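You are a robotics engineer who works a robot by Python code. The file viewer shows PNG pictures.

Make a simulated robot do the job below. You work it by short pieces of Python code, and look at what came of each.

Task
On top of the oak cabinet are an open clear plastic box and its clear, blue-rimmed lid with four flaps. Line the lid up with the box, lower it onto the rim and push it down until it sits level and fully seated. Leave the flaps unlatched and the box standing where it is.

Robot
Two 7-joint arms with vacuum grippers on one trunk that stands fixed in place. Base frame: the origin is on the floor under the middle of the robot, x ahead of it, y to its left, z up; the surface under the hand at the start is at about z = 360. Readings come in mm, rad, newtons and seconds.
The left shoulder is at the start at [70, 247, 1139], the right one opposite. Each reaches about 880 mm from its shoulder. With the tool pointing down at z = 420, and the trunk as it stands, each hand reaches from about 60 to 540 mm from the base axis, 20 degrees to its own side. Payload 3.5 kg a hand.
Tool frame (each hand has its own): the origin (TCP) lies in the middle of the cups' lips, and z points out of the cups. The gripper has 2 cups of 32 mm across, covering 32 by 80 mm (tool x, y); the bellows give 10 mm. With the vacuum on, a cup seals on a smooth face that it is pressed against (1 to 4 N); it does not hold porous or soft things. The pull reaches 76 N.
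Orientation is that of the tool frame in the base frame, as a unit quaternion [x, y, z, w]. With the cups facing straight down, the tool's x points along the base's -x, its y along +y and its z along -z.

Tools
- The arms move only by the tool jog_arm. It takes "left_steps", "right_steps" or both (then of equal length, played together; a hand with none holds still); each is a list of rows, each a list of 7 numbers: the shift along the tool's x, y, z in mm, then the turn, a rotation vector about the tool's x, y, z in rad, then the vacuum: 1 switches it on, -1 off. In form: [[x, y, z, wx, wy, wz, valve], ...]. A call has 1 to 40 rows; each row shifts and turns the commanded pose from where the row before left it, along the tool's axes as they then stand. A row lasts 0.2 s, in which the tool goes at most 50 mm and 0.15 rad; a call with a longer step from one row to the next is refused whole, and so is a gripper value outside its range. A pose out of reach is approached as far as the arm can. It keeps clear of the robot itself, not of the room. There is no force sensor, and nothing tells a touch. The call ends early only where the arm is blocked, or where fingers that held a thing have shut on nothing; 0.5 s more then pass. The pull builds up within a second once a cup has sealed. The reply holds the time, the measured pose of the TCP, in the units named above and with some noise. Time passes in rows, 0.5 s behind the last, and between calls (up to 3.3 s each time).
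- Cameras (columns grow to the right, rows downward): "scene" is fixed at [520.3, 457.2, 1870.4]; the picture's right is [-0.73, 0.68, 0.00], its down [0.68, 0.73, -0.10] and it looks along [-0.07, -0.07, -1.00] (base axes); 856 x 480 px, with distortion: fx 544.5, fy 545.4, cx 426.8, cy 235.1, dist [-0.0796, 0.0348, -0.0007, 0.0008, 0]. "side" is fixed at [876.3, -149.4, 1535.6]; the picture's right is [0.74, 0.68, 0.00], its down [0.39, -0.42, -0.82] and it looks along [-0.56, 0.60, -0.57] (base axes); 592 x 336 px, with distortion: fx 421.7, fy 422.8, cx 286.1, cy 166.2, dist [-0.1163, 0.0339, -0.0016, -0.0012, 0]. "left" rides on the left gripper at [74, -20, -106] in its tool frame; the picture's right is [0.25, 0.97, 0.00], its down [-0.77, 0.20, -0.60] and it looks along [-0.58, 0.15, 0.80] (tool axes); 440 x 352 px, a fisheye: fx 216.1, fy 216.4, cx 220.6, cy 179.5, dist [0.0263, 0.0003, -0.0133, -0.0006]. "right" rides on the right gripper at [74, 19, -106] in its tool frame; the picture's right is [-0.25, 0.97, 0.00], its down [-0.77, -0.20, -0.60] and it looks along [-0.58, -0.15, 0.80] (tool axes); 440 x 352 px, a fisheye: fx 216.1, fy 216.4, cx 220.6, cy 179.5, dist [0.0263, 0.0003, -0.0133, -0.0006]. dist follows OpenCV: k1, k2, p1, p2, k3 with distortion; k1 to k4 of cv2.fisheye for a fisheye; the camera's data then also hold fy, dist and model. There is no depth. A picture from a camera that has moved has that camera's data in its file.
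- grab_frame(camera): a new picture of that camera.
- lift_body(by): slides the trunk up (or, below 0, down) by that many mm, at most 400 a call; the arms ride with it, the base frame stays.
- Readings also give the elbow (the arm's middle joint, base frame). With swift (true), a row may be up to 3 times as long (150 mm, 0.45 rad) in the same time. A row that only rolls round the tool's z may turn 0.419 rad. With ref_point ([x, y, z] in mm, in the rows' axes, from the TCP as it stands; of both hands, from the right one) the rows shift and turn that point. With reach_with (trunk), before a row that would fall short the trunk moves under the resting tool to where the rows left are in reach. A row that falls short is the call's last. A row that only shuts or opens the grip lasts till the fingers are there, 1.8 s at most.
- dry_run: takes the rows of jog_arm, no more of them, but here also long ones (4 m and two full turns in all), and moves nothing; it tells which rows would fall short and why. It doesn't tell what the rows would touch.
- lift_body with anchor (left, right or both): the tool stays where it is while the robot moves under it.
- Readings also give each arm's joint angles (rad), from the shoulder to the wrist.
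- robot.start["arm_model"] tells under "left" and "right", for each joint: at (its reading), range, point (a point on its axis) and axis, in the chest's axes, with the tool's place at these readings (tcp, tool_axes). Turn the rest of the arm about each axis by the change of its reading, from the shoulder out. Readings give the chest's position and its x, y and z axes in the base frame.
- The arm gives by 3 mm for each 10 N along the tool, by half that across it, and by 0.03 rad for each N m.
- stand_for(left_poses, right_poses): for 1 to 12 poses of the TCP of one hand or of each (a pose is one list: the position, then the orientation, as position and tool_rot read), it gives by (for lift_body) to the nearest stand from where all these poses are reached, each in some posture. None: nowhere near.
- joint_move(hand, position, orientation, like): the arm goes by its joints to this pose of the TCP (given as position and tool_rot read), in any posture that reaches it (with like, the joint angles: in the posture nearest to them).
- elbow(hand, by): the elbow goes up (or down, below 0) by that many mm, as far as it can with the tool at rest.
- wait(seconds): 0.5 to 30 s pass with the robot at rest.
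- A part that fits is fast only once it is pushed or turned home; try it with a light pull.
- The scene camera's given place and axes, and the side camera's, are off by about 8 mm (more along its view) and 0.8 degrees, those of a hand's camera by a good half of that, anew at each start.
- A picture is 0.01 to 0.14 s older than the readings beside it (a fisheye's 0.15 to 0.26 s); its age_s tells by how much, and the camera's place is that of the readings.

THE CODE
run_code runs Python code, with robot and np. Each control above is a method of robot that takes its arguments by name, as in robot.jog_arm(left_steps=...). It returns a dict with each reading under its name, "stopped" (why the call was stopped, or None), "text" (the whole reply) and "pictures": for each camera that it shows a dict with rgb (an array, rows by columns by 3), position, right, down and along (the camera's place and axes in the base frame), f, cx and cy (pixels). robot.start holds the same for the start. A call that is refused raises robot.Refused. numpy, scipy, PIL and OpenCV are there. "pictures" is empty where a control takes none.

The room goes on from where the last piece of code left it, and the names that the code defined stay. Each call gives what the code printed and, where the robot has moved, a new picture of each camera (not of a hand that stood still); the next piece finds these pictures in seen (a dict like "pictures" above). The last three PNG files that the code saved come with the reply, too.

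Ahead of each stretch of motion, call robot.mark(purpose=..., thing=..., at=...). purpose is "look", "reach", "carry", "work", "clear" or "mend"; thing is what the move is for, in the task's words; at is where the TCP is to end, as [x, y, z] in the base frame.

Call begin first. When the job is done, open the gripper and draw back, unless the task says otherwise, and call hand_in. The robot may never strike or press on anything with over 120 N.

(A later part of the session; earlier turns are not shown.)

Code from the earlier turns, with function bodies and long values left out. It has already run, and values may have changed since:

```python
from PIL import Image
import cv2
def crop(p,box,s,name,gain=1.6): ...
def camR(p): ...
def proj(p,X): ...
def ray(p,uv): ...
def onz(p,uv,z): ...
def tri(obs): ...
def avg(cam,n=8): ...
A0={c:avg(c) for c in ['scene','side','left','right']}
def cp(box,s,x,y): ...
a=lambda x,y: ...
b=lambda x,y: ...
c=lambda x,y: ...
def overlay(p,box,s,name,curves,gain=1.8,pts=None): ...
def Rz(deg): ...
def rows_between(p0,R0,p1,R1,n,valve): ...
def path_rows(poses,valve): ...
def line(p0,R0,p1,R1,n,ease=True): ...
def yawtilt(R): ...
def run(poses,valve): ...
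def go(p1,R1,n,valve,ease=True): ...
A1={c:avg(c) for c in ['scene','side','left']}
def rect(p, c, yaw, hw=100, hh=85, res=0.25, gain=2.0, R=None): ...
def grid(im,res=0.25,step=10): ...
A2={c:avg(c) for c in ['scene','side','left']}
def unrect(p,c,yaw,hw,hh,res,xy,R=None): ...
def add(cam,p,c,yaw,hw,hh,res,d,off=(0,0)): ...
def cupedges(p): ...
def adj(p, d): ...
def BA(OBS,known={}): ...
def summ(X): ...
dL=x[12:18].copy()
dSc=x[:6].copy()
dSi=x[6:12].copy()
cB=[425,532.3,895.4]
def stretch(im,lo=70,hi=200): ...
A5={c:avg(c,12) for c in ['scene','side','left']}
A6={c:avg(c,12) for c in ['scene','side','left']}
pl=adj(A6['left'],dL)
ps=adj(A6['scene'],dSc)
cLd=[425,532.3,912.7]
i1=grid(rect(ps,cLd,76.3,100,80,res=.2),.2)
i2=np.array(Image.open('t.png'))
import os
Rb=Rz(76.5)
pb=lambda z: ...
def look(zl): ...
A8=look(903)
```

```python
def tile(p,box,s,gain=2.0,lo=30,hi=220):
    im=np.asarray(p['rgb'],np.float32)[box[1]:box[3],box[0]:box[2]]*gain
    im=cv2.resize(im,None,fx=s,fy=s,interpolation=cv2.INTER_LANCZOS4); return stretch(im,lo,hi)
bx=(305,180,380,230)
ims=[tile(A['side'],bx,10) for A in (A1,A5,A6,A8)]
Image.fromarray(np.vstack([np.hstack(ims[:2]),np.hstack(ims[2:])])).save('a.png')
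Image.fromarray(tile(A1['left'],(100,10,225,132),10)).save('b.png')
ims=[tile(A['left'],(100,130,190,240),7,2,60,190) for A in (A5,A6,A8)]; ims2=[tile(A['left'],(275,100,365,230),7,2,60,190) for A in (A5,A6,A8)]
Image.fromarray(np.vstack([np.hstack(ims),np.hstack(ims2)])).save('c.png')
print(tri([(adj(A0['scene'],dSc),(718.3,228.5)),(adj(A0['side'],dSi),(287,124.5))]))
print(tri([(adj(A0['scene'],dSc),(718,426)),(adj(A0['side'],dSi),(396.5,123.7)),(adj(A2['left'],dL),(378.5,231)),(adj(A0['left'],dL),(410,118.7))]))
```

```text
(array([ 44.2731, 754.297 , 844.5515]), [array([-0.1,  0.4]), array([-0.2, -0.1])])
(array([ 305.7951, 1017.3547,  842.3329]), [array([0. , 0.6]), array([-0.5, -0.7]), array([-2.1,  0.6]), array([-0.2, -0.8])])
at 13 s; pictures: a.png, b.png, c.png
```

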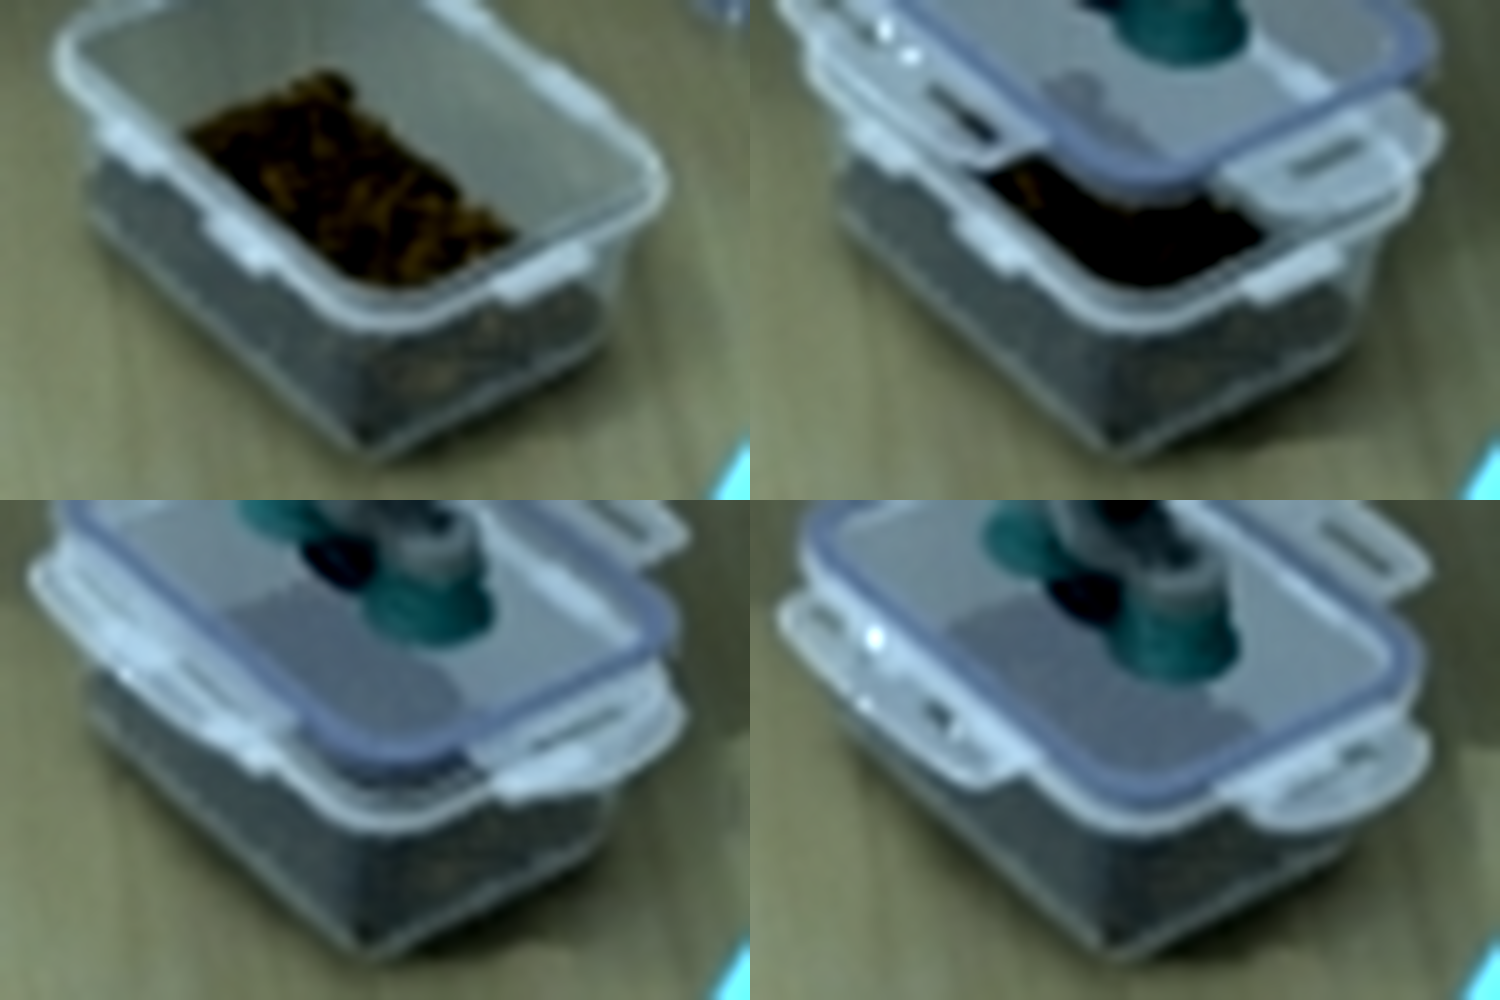

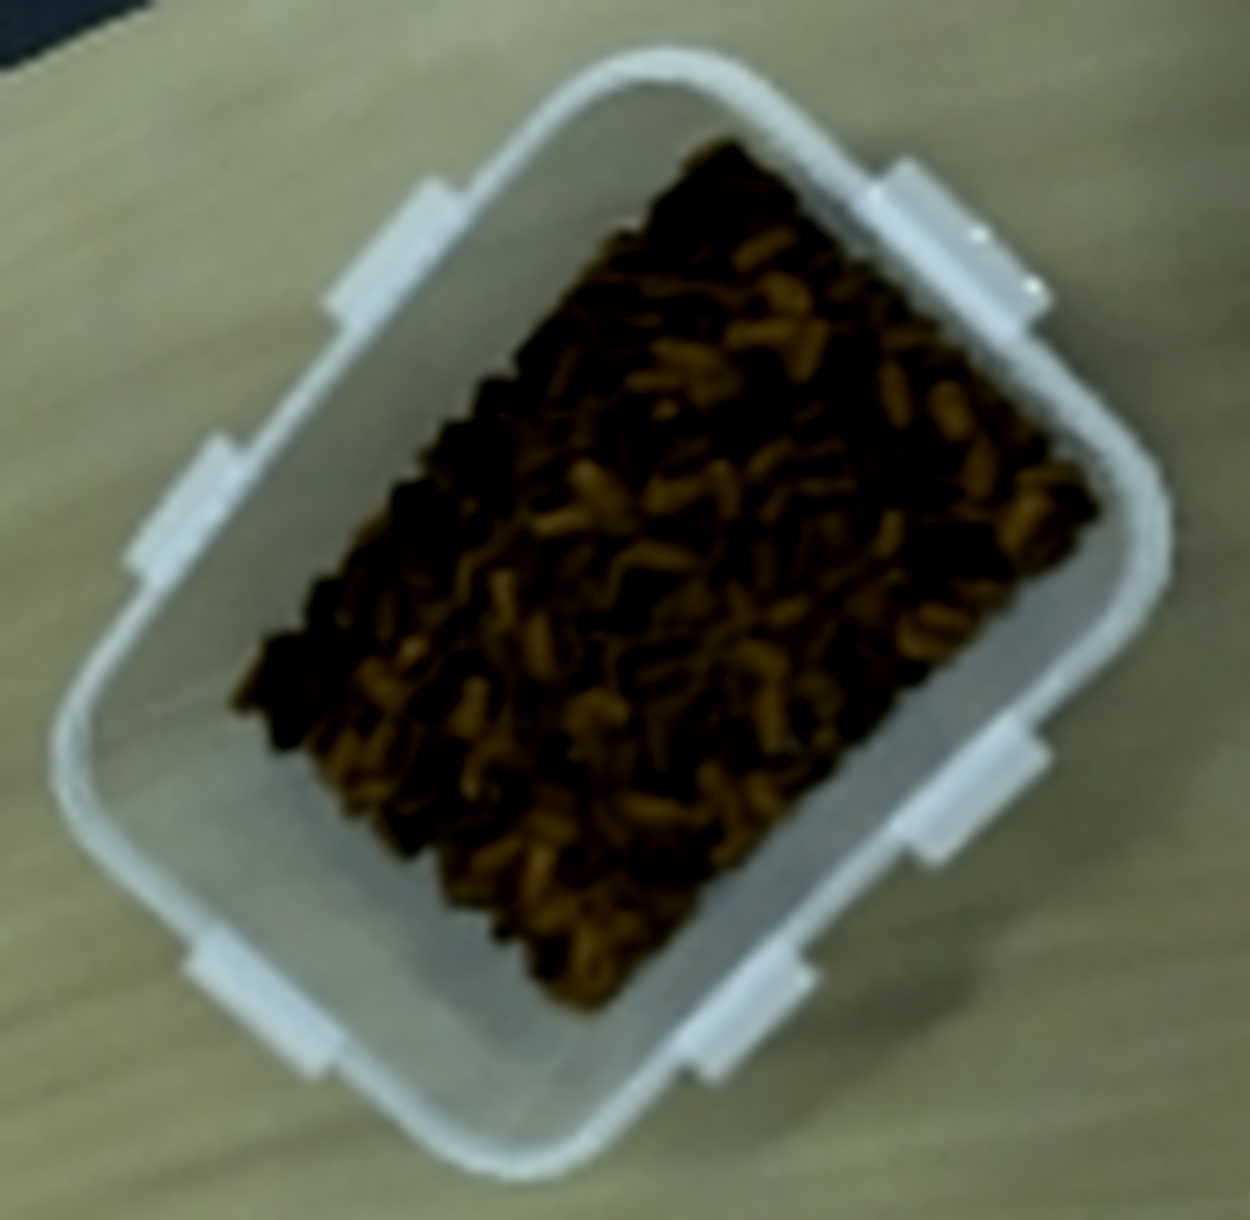

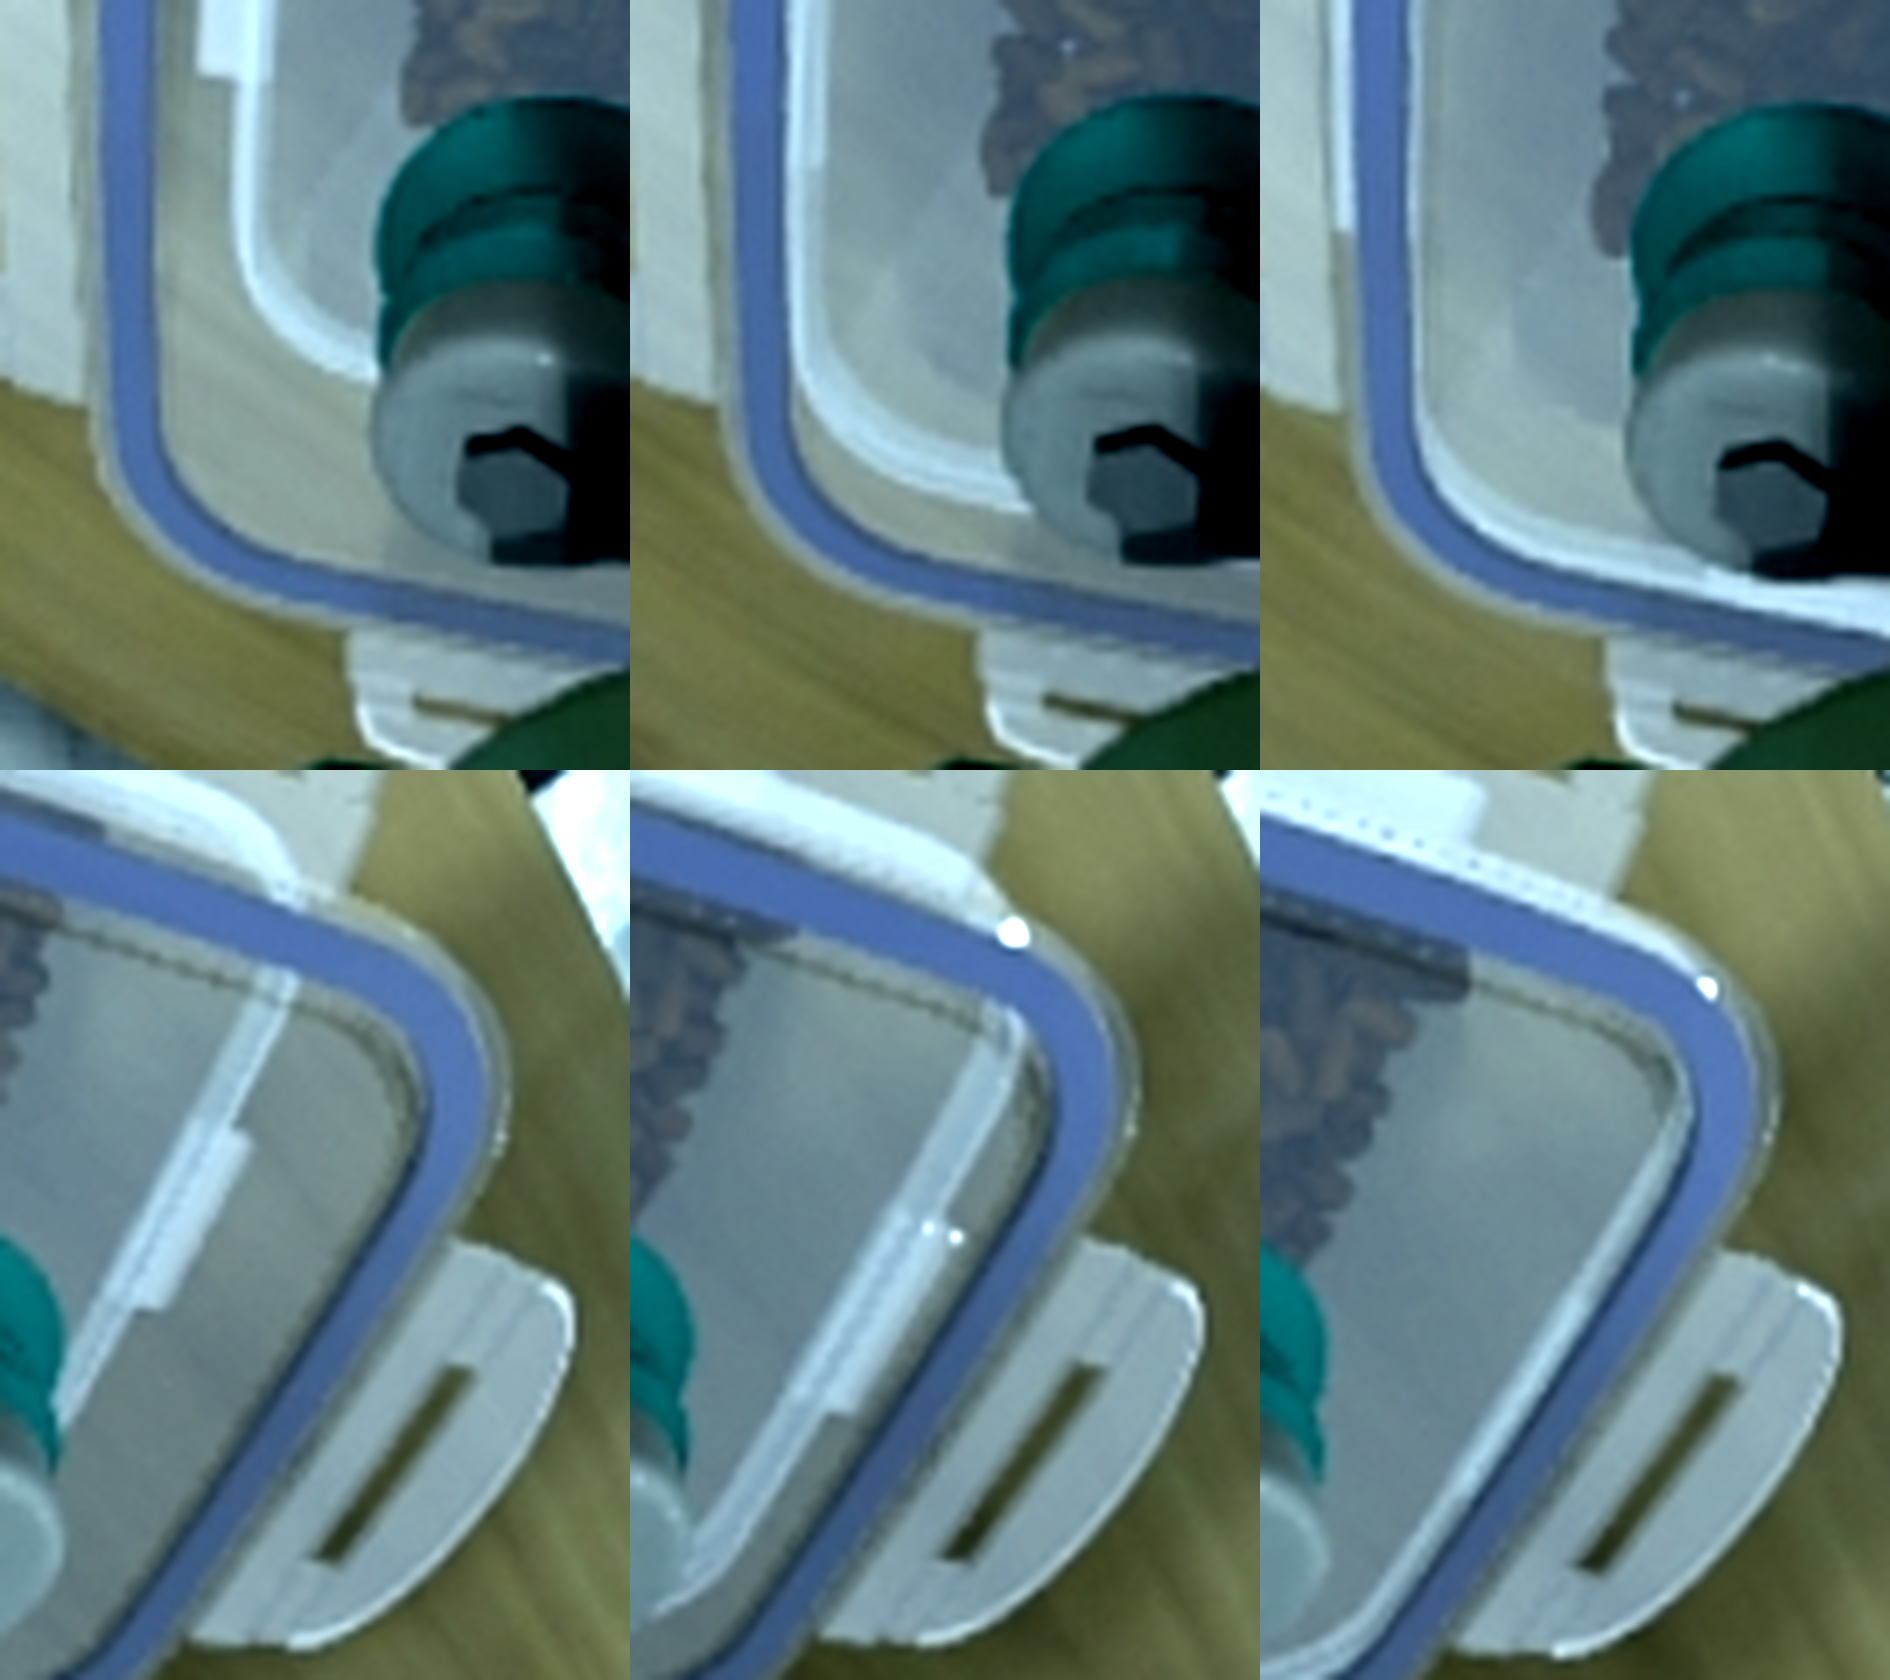

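```python
robot.mark(purpose='work',thing='blue-rimmed lid',at=[425.9,532.3,897])
r=run([(pb(z),Rb) for z in (884.5,882,880.5,880.5)],1)
A9=look(903)
```

```text
time: 13.7
left_position: [425.0, 530.7, 896.0]
left_tool_rot: [-0.62, 0.785, 0.001, 0.003]
left_joint angles: [2.388, 0.363, -0.621, 1.861, -0.209, -0.466, 0.745]
left_elbow: [312.0, 391.6, 1364.5]
right_position: [519.0, 12.1, 1136.7]
right_tool_rot: [-0.001, 1.0, 0.001, 0.001]
right_joint angles: [2.431, -0.108, 0.997, 1.311, 1.168, -0.993, -0.204]
right_elbow: [313.5, -183.5, 1396.2]
left joints allow a turn about the tool's z of: [4.014, -2.618]
trunk travel left (down, up): [-635.0, 205.0]
chest position: [-3.0, -3.0, 1139.7]
chest axes: [[1.0, 0.0002, 0.0029], [-0.0002, 1.0, 0.003], [-0.0029, -0.003, 1.0]]
cmd [425.9 532.3 880.5] [76.5  0.  -0. ] meas [76.6 -0.2  0.3] None
[ 426.7  453.4 1001.9]
at 14 s; pictures: scene, side, a.png, b.png, c.png
```

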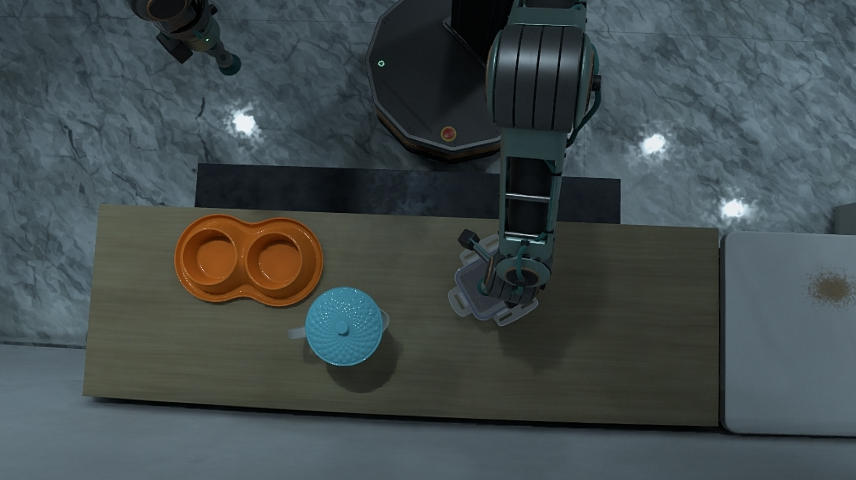

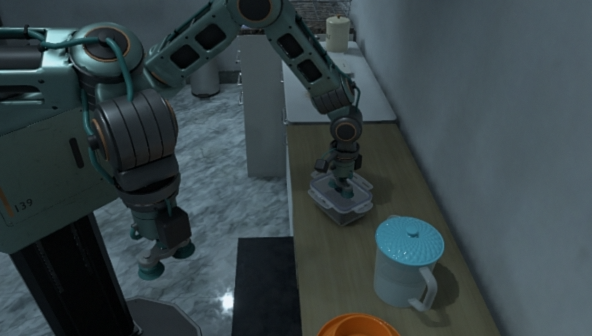

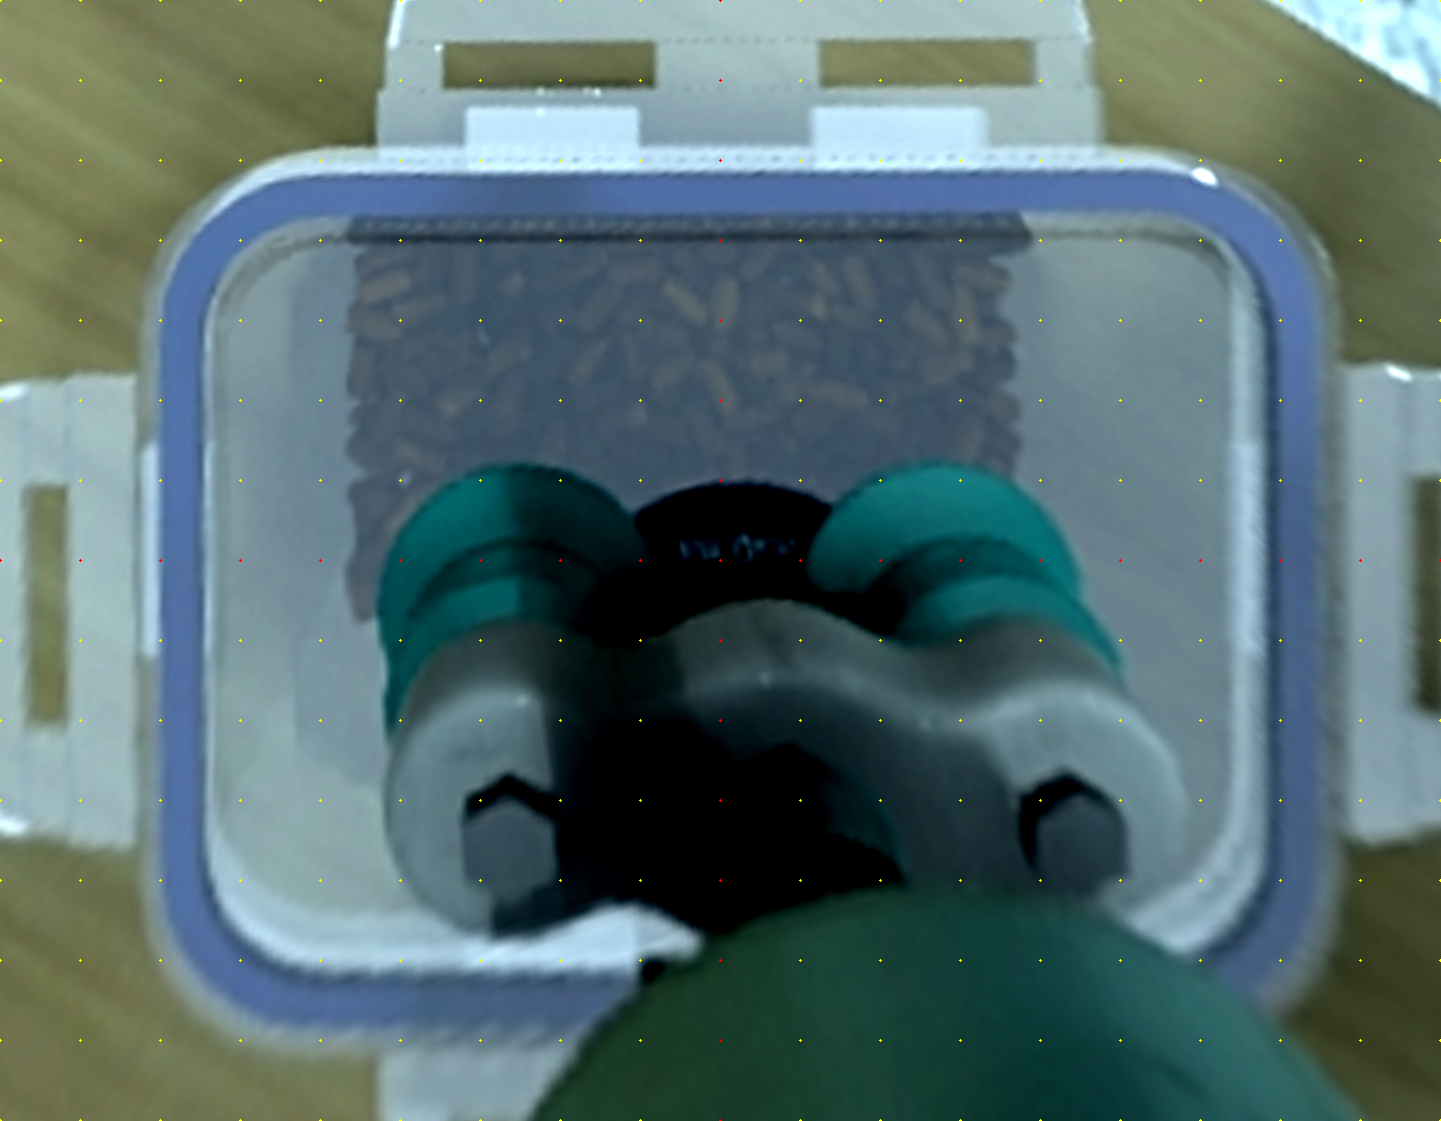

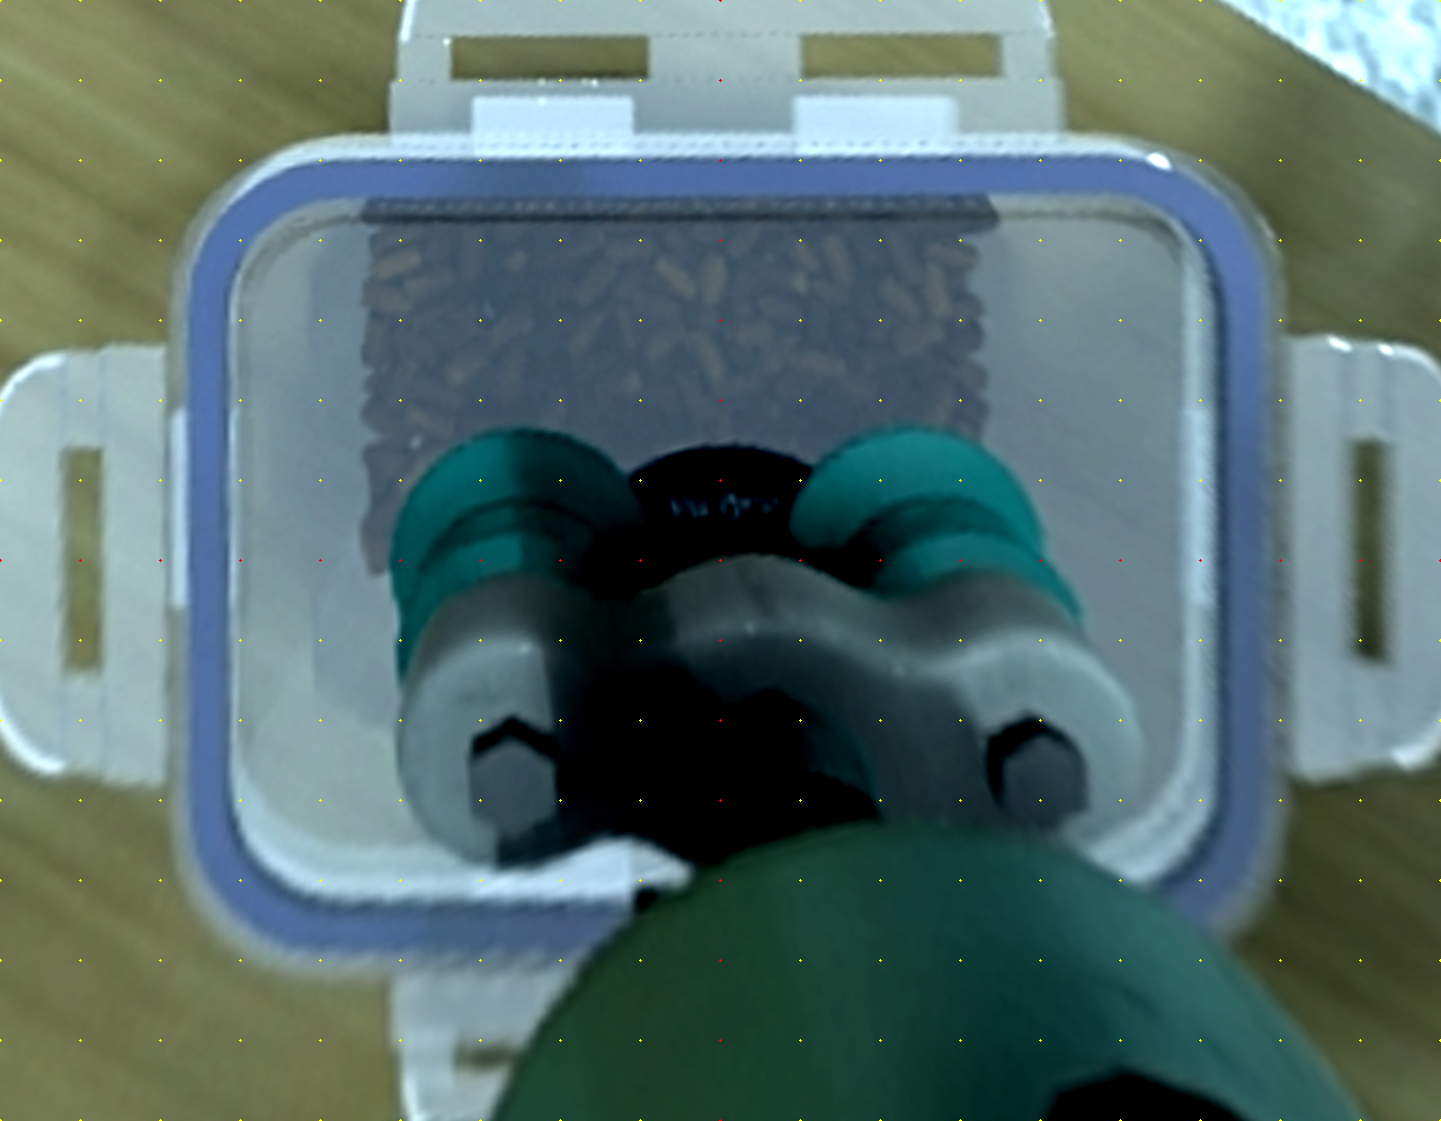

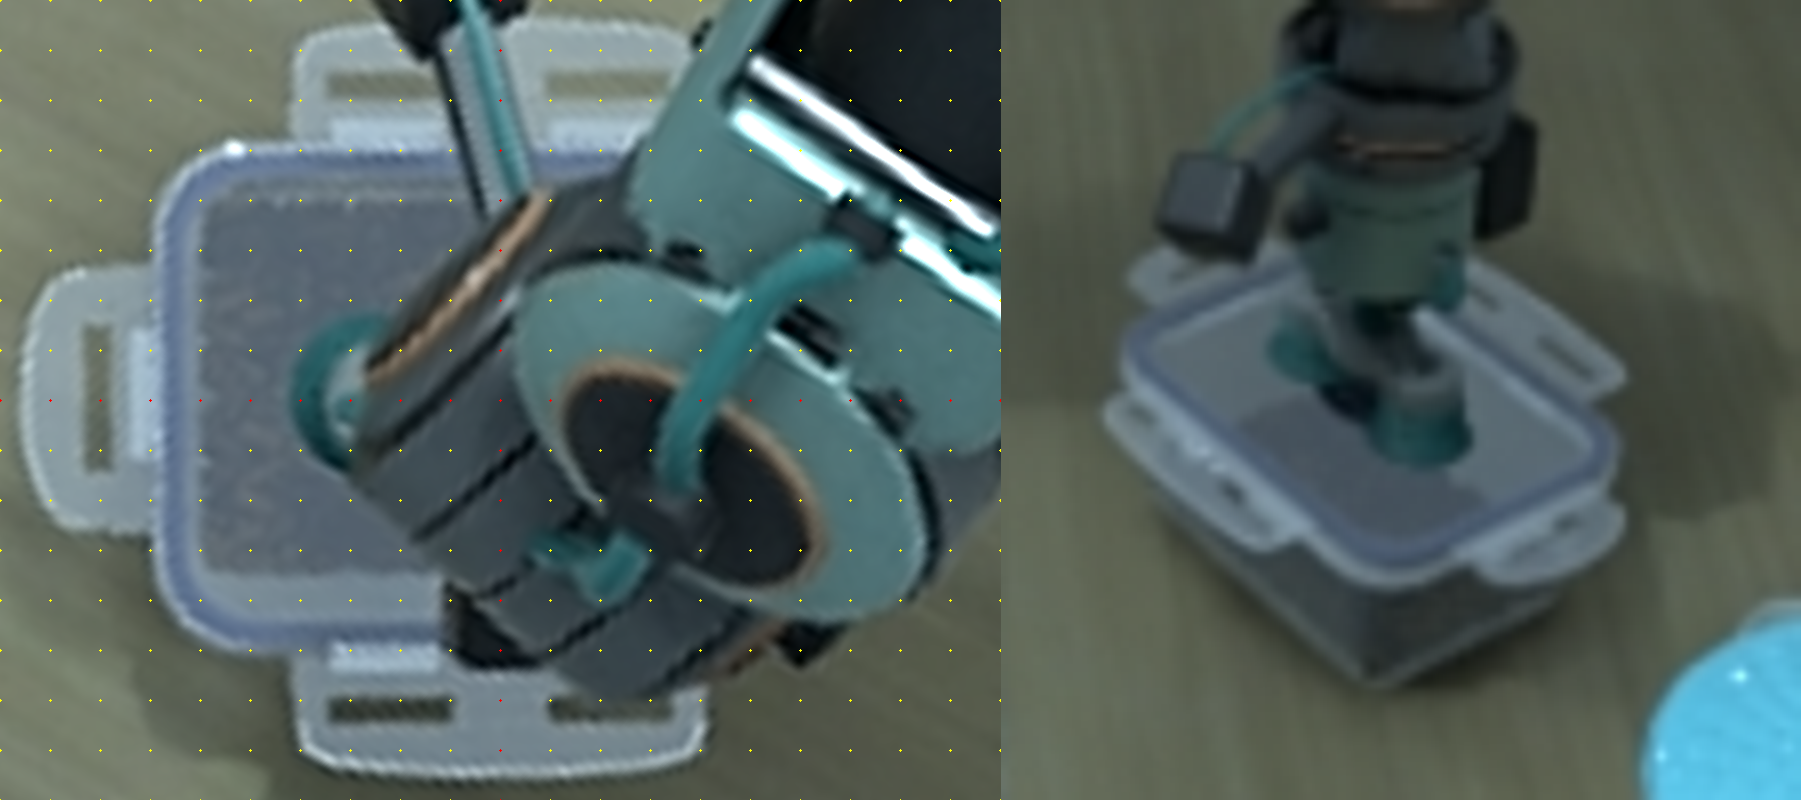

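```python
robot.mark(purpose='work',thing='blue-rimmed lid',at=[425.7,532.3,905])
r=run([([425.7,532.3,z],Rb) for z in (886,893,899,902,904,905,905)],1)
A10=look(907)
```

```text
time: 15.1
left_position: [425.1, 532.1, 903.7]
left_tool_rot: [-0.62, 0.785, 0.001, 0.0]
left_joint angles: [2.419, 0.349, -0.635, 1.878, -0.206, -0.483, 0.742]
left_elbow: [303.5, 386.6, 1372.4]
right_position: [523.4, 15.1, 1135.5]
right_tool_rot: [-0.001, 1.0, 0.0, 0.0]
right_joint angles: [2.433, -0.11, 0.997, 1.309, 1.168, -0.995, -0.206]
right_elbow: [312.3, -180.4, 1397.7]
left joints allow a turn about the tool's z of: [4.014, -2.618]
trunk travel left (down, up): [-635.0, 205.0]
chest position: [-0.4, 0.8, 1139.7]
chest axes: [[1.0, 0.0, -0.0001], [0.0, 1.0, 0.0001], [0.0001, -0.0001, 1.0]]
cmd [425.7 532.3 905. ] [76.5  0.  -0. ] meas [76.6   0.07  0.09] None
[ 427.1  455.2 1010.1]
at 15 s; pictures: scene, right, left, side, a.png, b.png, c.png
```

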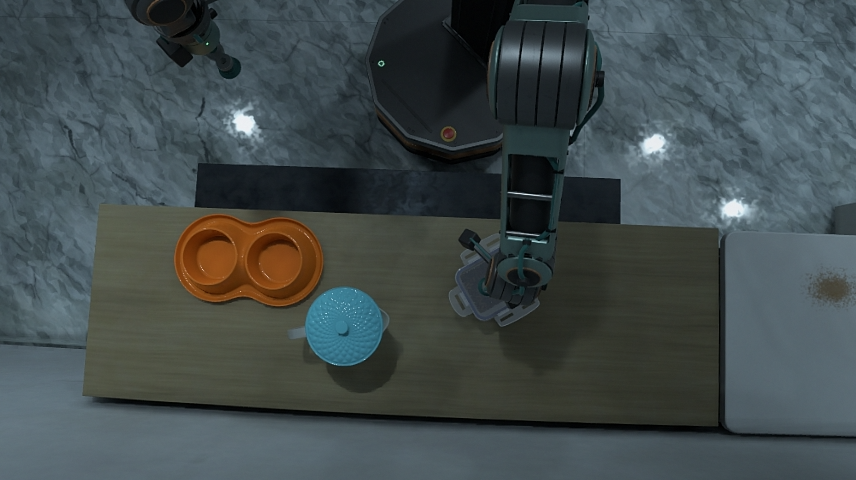

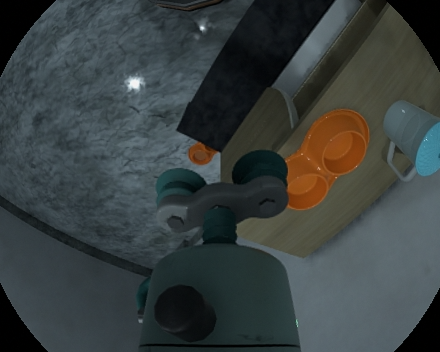

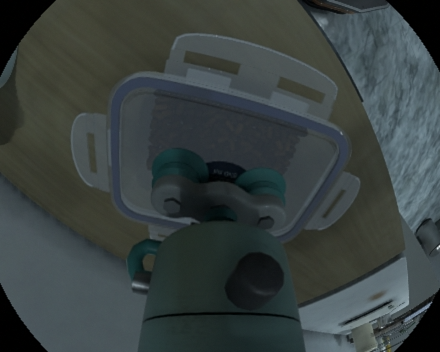

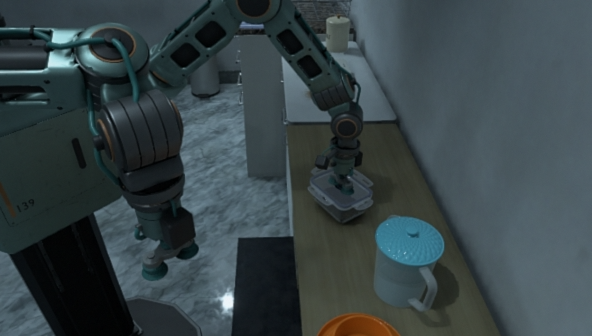

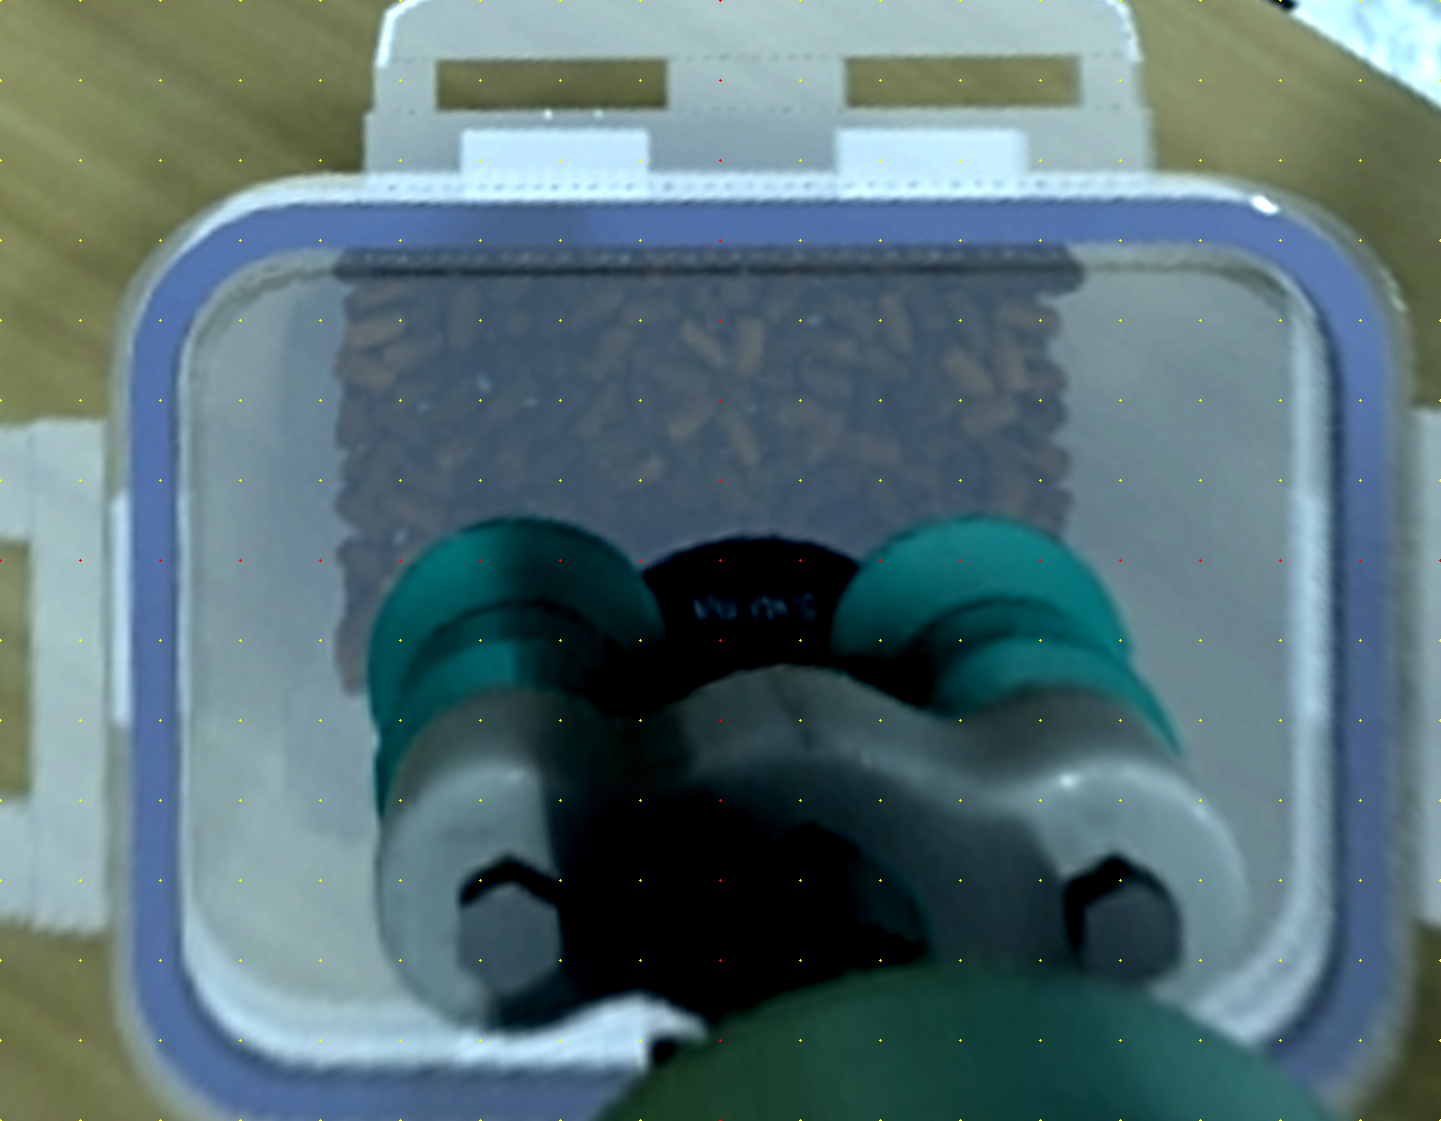

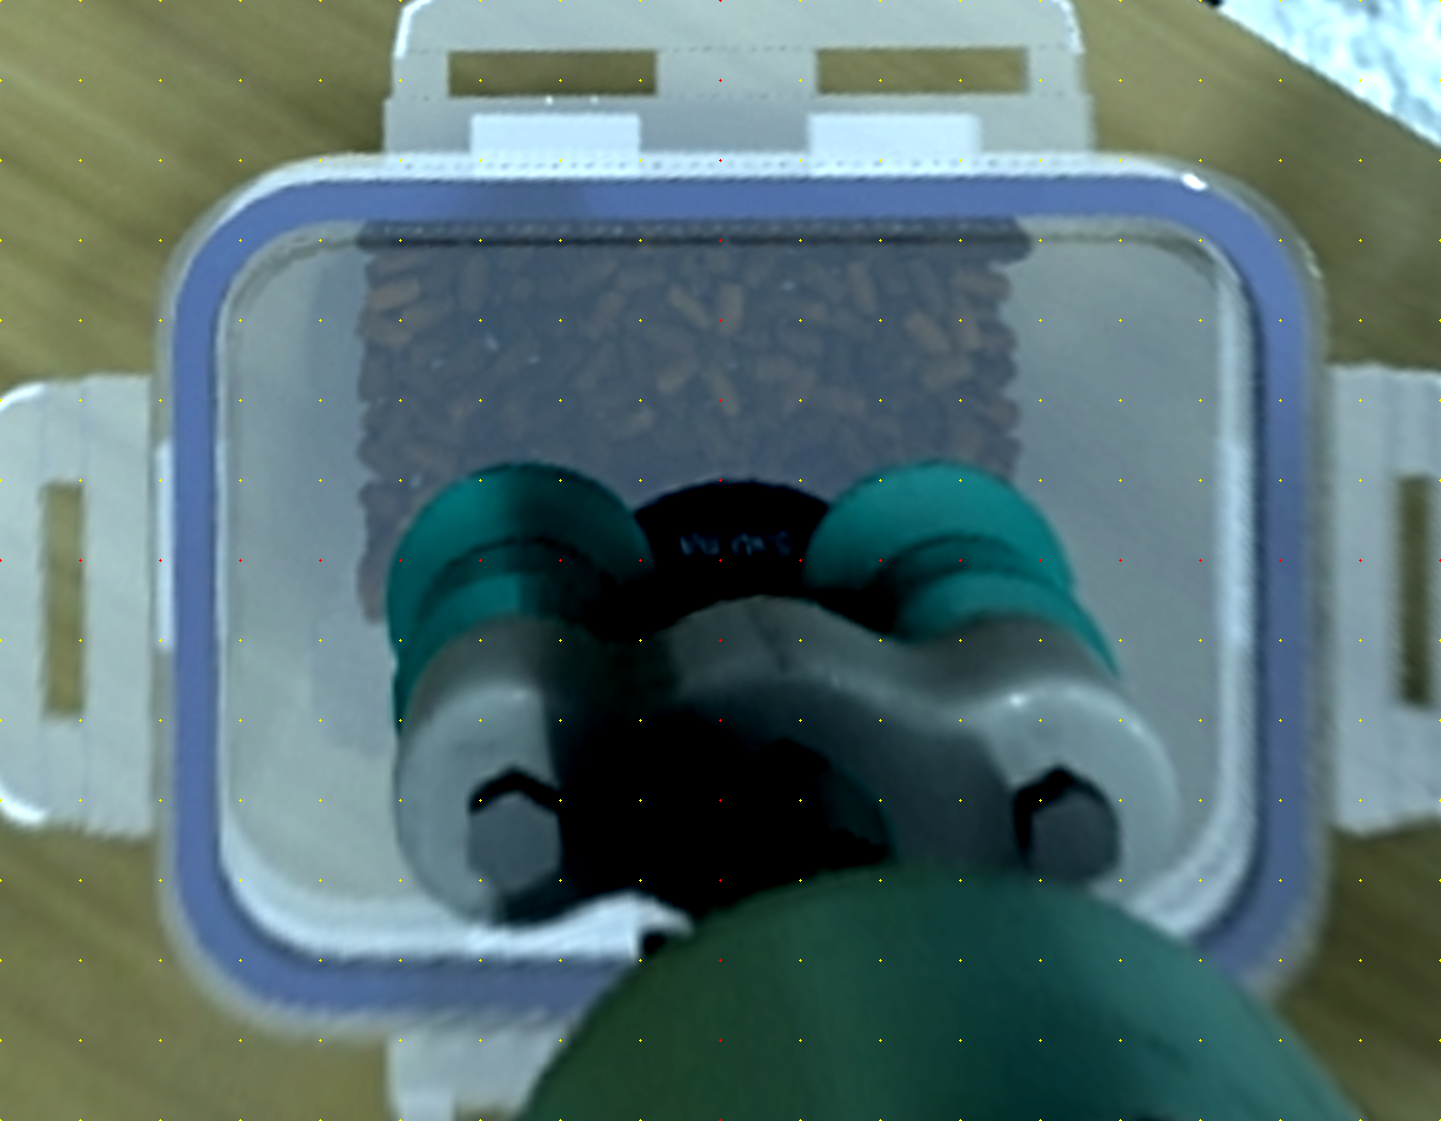

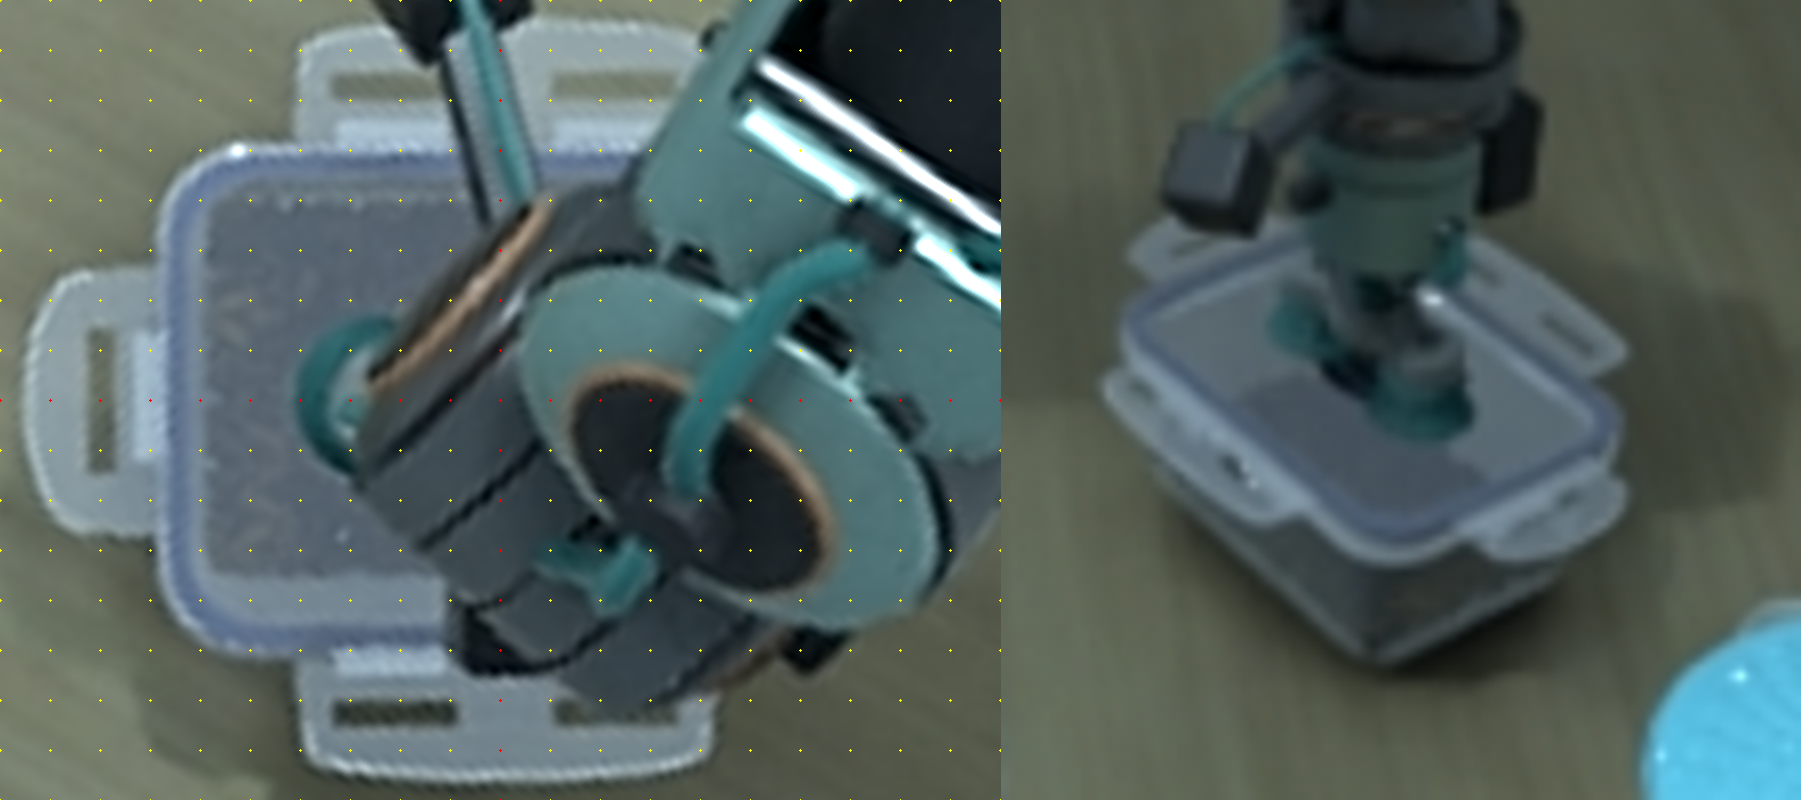

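```python
robot.mark(purpose='work',thing='blue-rimmed lid',at=[425.9,532.2,895])
r=run([([425.9,532.2,z],Rb) for z in (902,899,896.5,894.5,893.5)],1)
robot.mark(purpose='clear',thing='blue-rimmed lid',at=[415,522,1030])
r=run([([425.9,532.2,z],Rb) for z in (893.5,893.5,893.5,893.5,897,903,912,926)],-1)
A11={c:avg(c,4) for c in ['side']}
crop(A11['side'],(295,120,395,240),8,'a.png')
```

```text
time: 16.2
left_position: [426.5, 533.2, 896.6]
left_tool_rot: [-0.62, 0.785, 0.001, 0.001]
left_joint angles: [2.398, 0.361, -0.625, 1.868, -0.206, -0.466, 0.744]
left_elbow: [311.7, 389.5, 1365.6]
right_position: [523.0, 14.6, 1135.5]
right_tool_rot: [0.0, 1.0, 0.0, 0.0]
right_joint angles: [2.433, -0.108, 0.997, 1.309, 1.168, -0.993, -0.204]
right_elbow: [312.3, -180.4, 1397.7]
left joints allow a turn about the tool's z of: [4.014, -2.618]
trunk travel left (down, up): [-635.0, 205.0]
chest position: [-0.9, 0.4, 1139.9]
chest axes: [[1.0, 0.0001, 0.0004], [-0.0001, 1.0, 0.0005], [-0.0004, -0.0005, 1.0]]
cmd [425.9 532.2 893.5] [76.5  0.  -0. ] meas [76.6  -0.02  0.16] None
time: 18.7
left_position: [426.1, 531.7, 926.1]
left_tool_rot: [-0.62, 0.785, 0.001, 0.003]
left_joint angles: [2.47, 0.328, -0.651, 1.888, -0.202, -0.522, 0.74]
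left_elbow: [295.5, 377.3, 1381.7]
right_position: [523.3, 15.1, 1135.2]
right_tool_rot: [0.0, 1.0, 0.0, 0.0]
right_joint angles: [2.433, -0.11, 0.997, 1.309, 1.168, -0.995, -0.206]
right_elbow: [310.2, -180.7, 1393.9]
left joints allow a turn about the tool's z of: [4.014, -2.443]
trunk travel left (down, up): [-635.0, 205.0]
chest position: [-0.5, 0.9, 1139.7]
chest axes: [[1.0, -0.0001, 0.0001], [0.0001, 1.0, 0.0], [-0.0001, 0.0, 1.0]]
cmd [425.9 532.2 926. ] [76.5  0.  -0. ] meas [76.6 -0.2  0.3] None
at 19 s; pictures: scene, left, side, a.png
```

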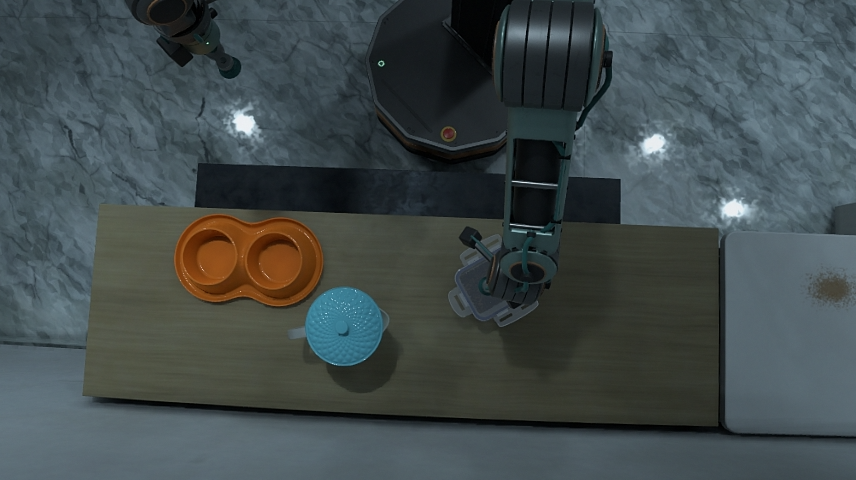

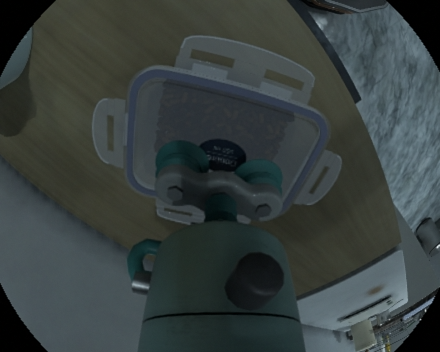

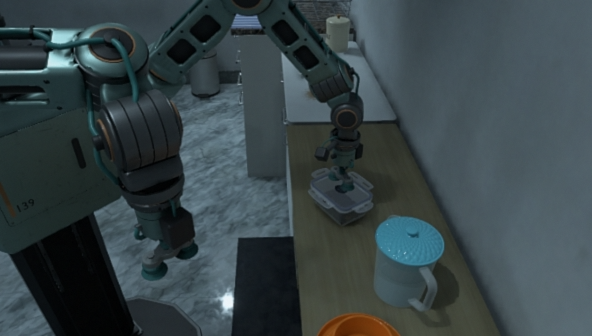

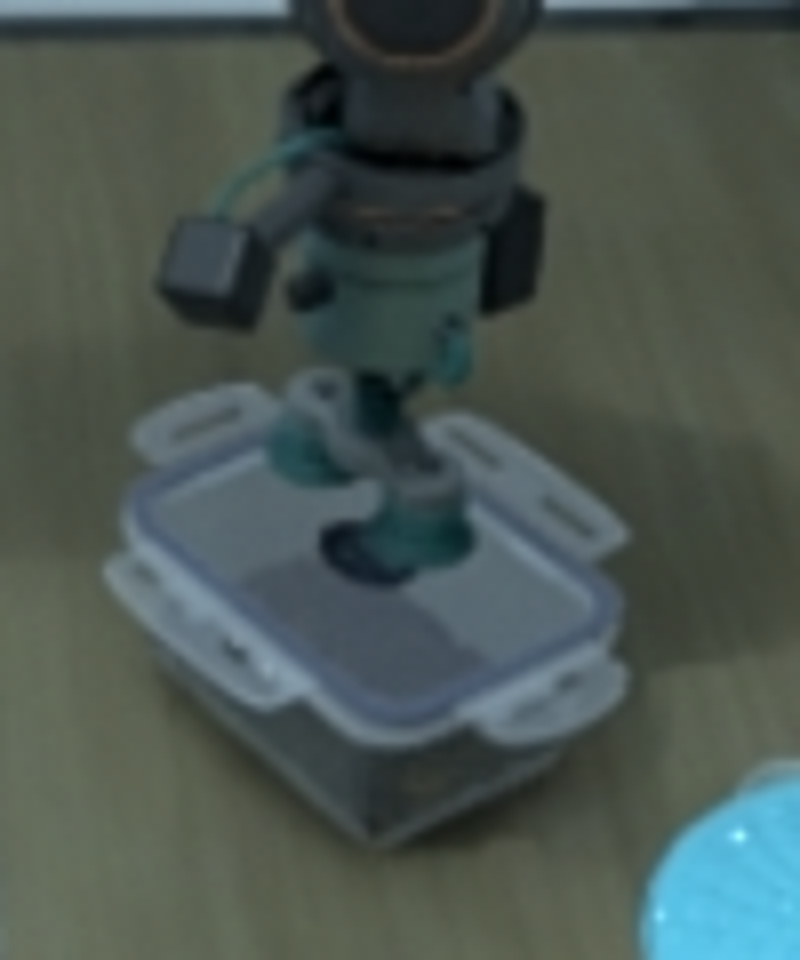

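```python
robot.mark(purpose='clear',thing='blue-rimmed lid',at=[365,545,1050])
r=go([365,545,1050],Rb,5,-1)
A12={c:avg(c,10) for c in ['scene','side','left']}
ims=[grid(rect(adj(A1['scene'],dSc),cB,76.3,100,80)),grid(rect(adj(A12['scene'],dSc),[425,532.3,903],76.3,100,80)),grid(rect(adj(A9['side'],dSi),[425,532.3,903],76.3,100,80)),grid(rect(adj(A12['side'],dSi),[425,532.3,903],76.3,100,80))]
Image.fromarray(np.vstack([np.hstack(ims[:2]),np.hstack(ims[2:])])).save('c.png')
crop(A12['side'],(295,150,395,235),10,'a.png')
```

```text
time: 20.3
left_position: [364.5, 546.1, 1050.3]
left_tool_rot: [-0.619, 0.785, 0.0, 0.0]
left_joint angles: [2.77, 0.192, -0.873, 1.981, -0.232, -0.763, 0.621]
left_elbow: [213.6, 339.3, 1452.0]
right_position: [523.7, 15.3, 1135.0]
right_tool_rot: [-0.001, 1.0, 0.0, 0.0]
right_joint angles: [2.433, -0.11, 0.997, 1.309, 1.168, -0.995, -0.206]
right_elbow: [310.2, -180.7, 1393.9]
left joints allow a turn about the tool's z of: [3.84, -2.443]
trunk travel left (down, up): [-635.0, 205.0]
chest position: [-0.2, 1.1, 1139.6]
chest axes: [[1.0, 0.0, -0.0003], [0.0, 1.0, -0.0002], [0.0003, 0.0002, 1.0]]
cmd [ 365.  545. 1050.] [76.5  0.  -0. ] meas [76.51  0.   -0.  ] None
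at 20 s; pictures: scene, left, side, c.png, a.png
```

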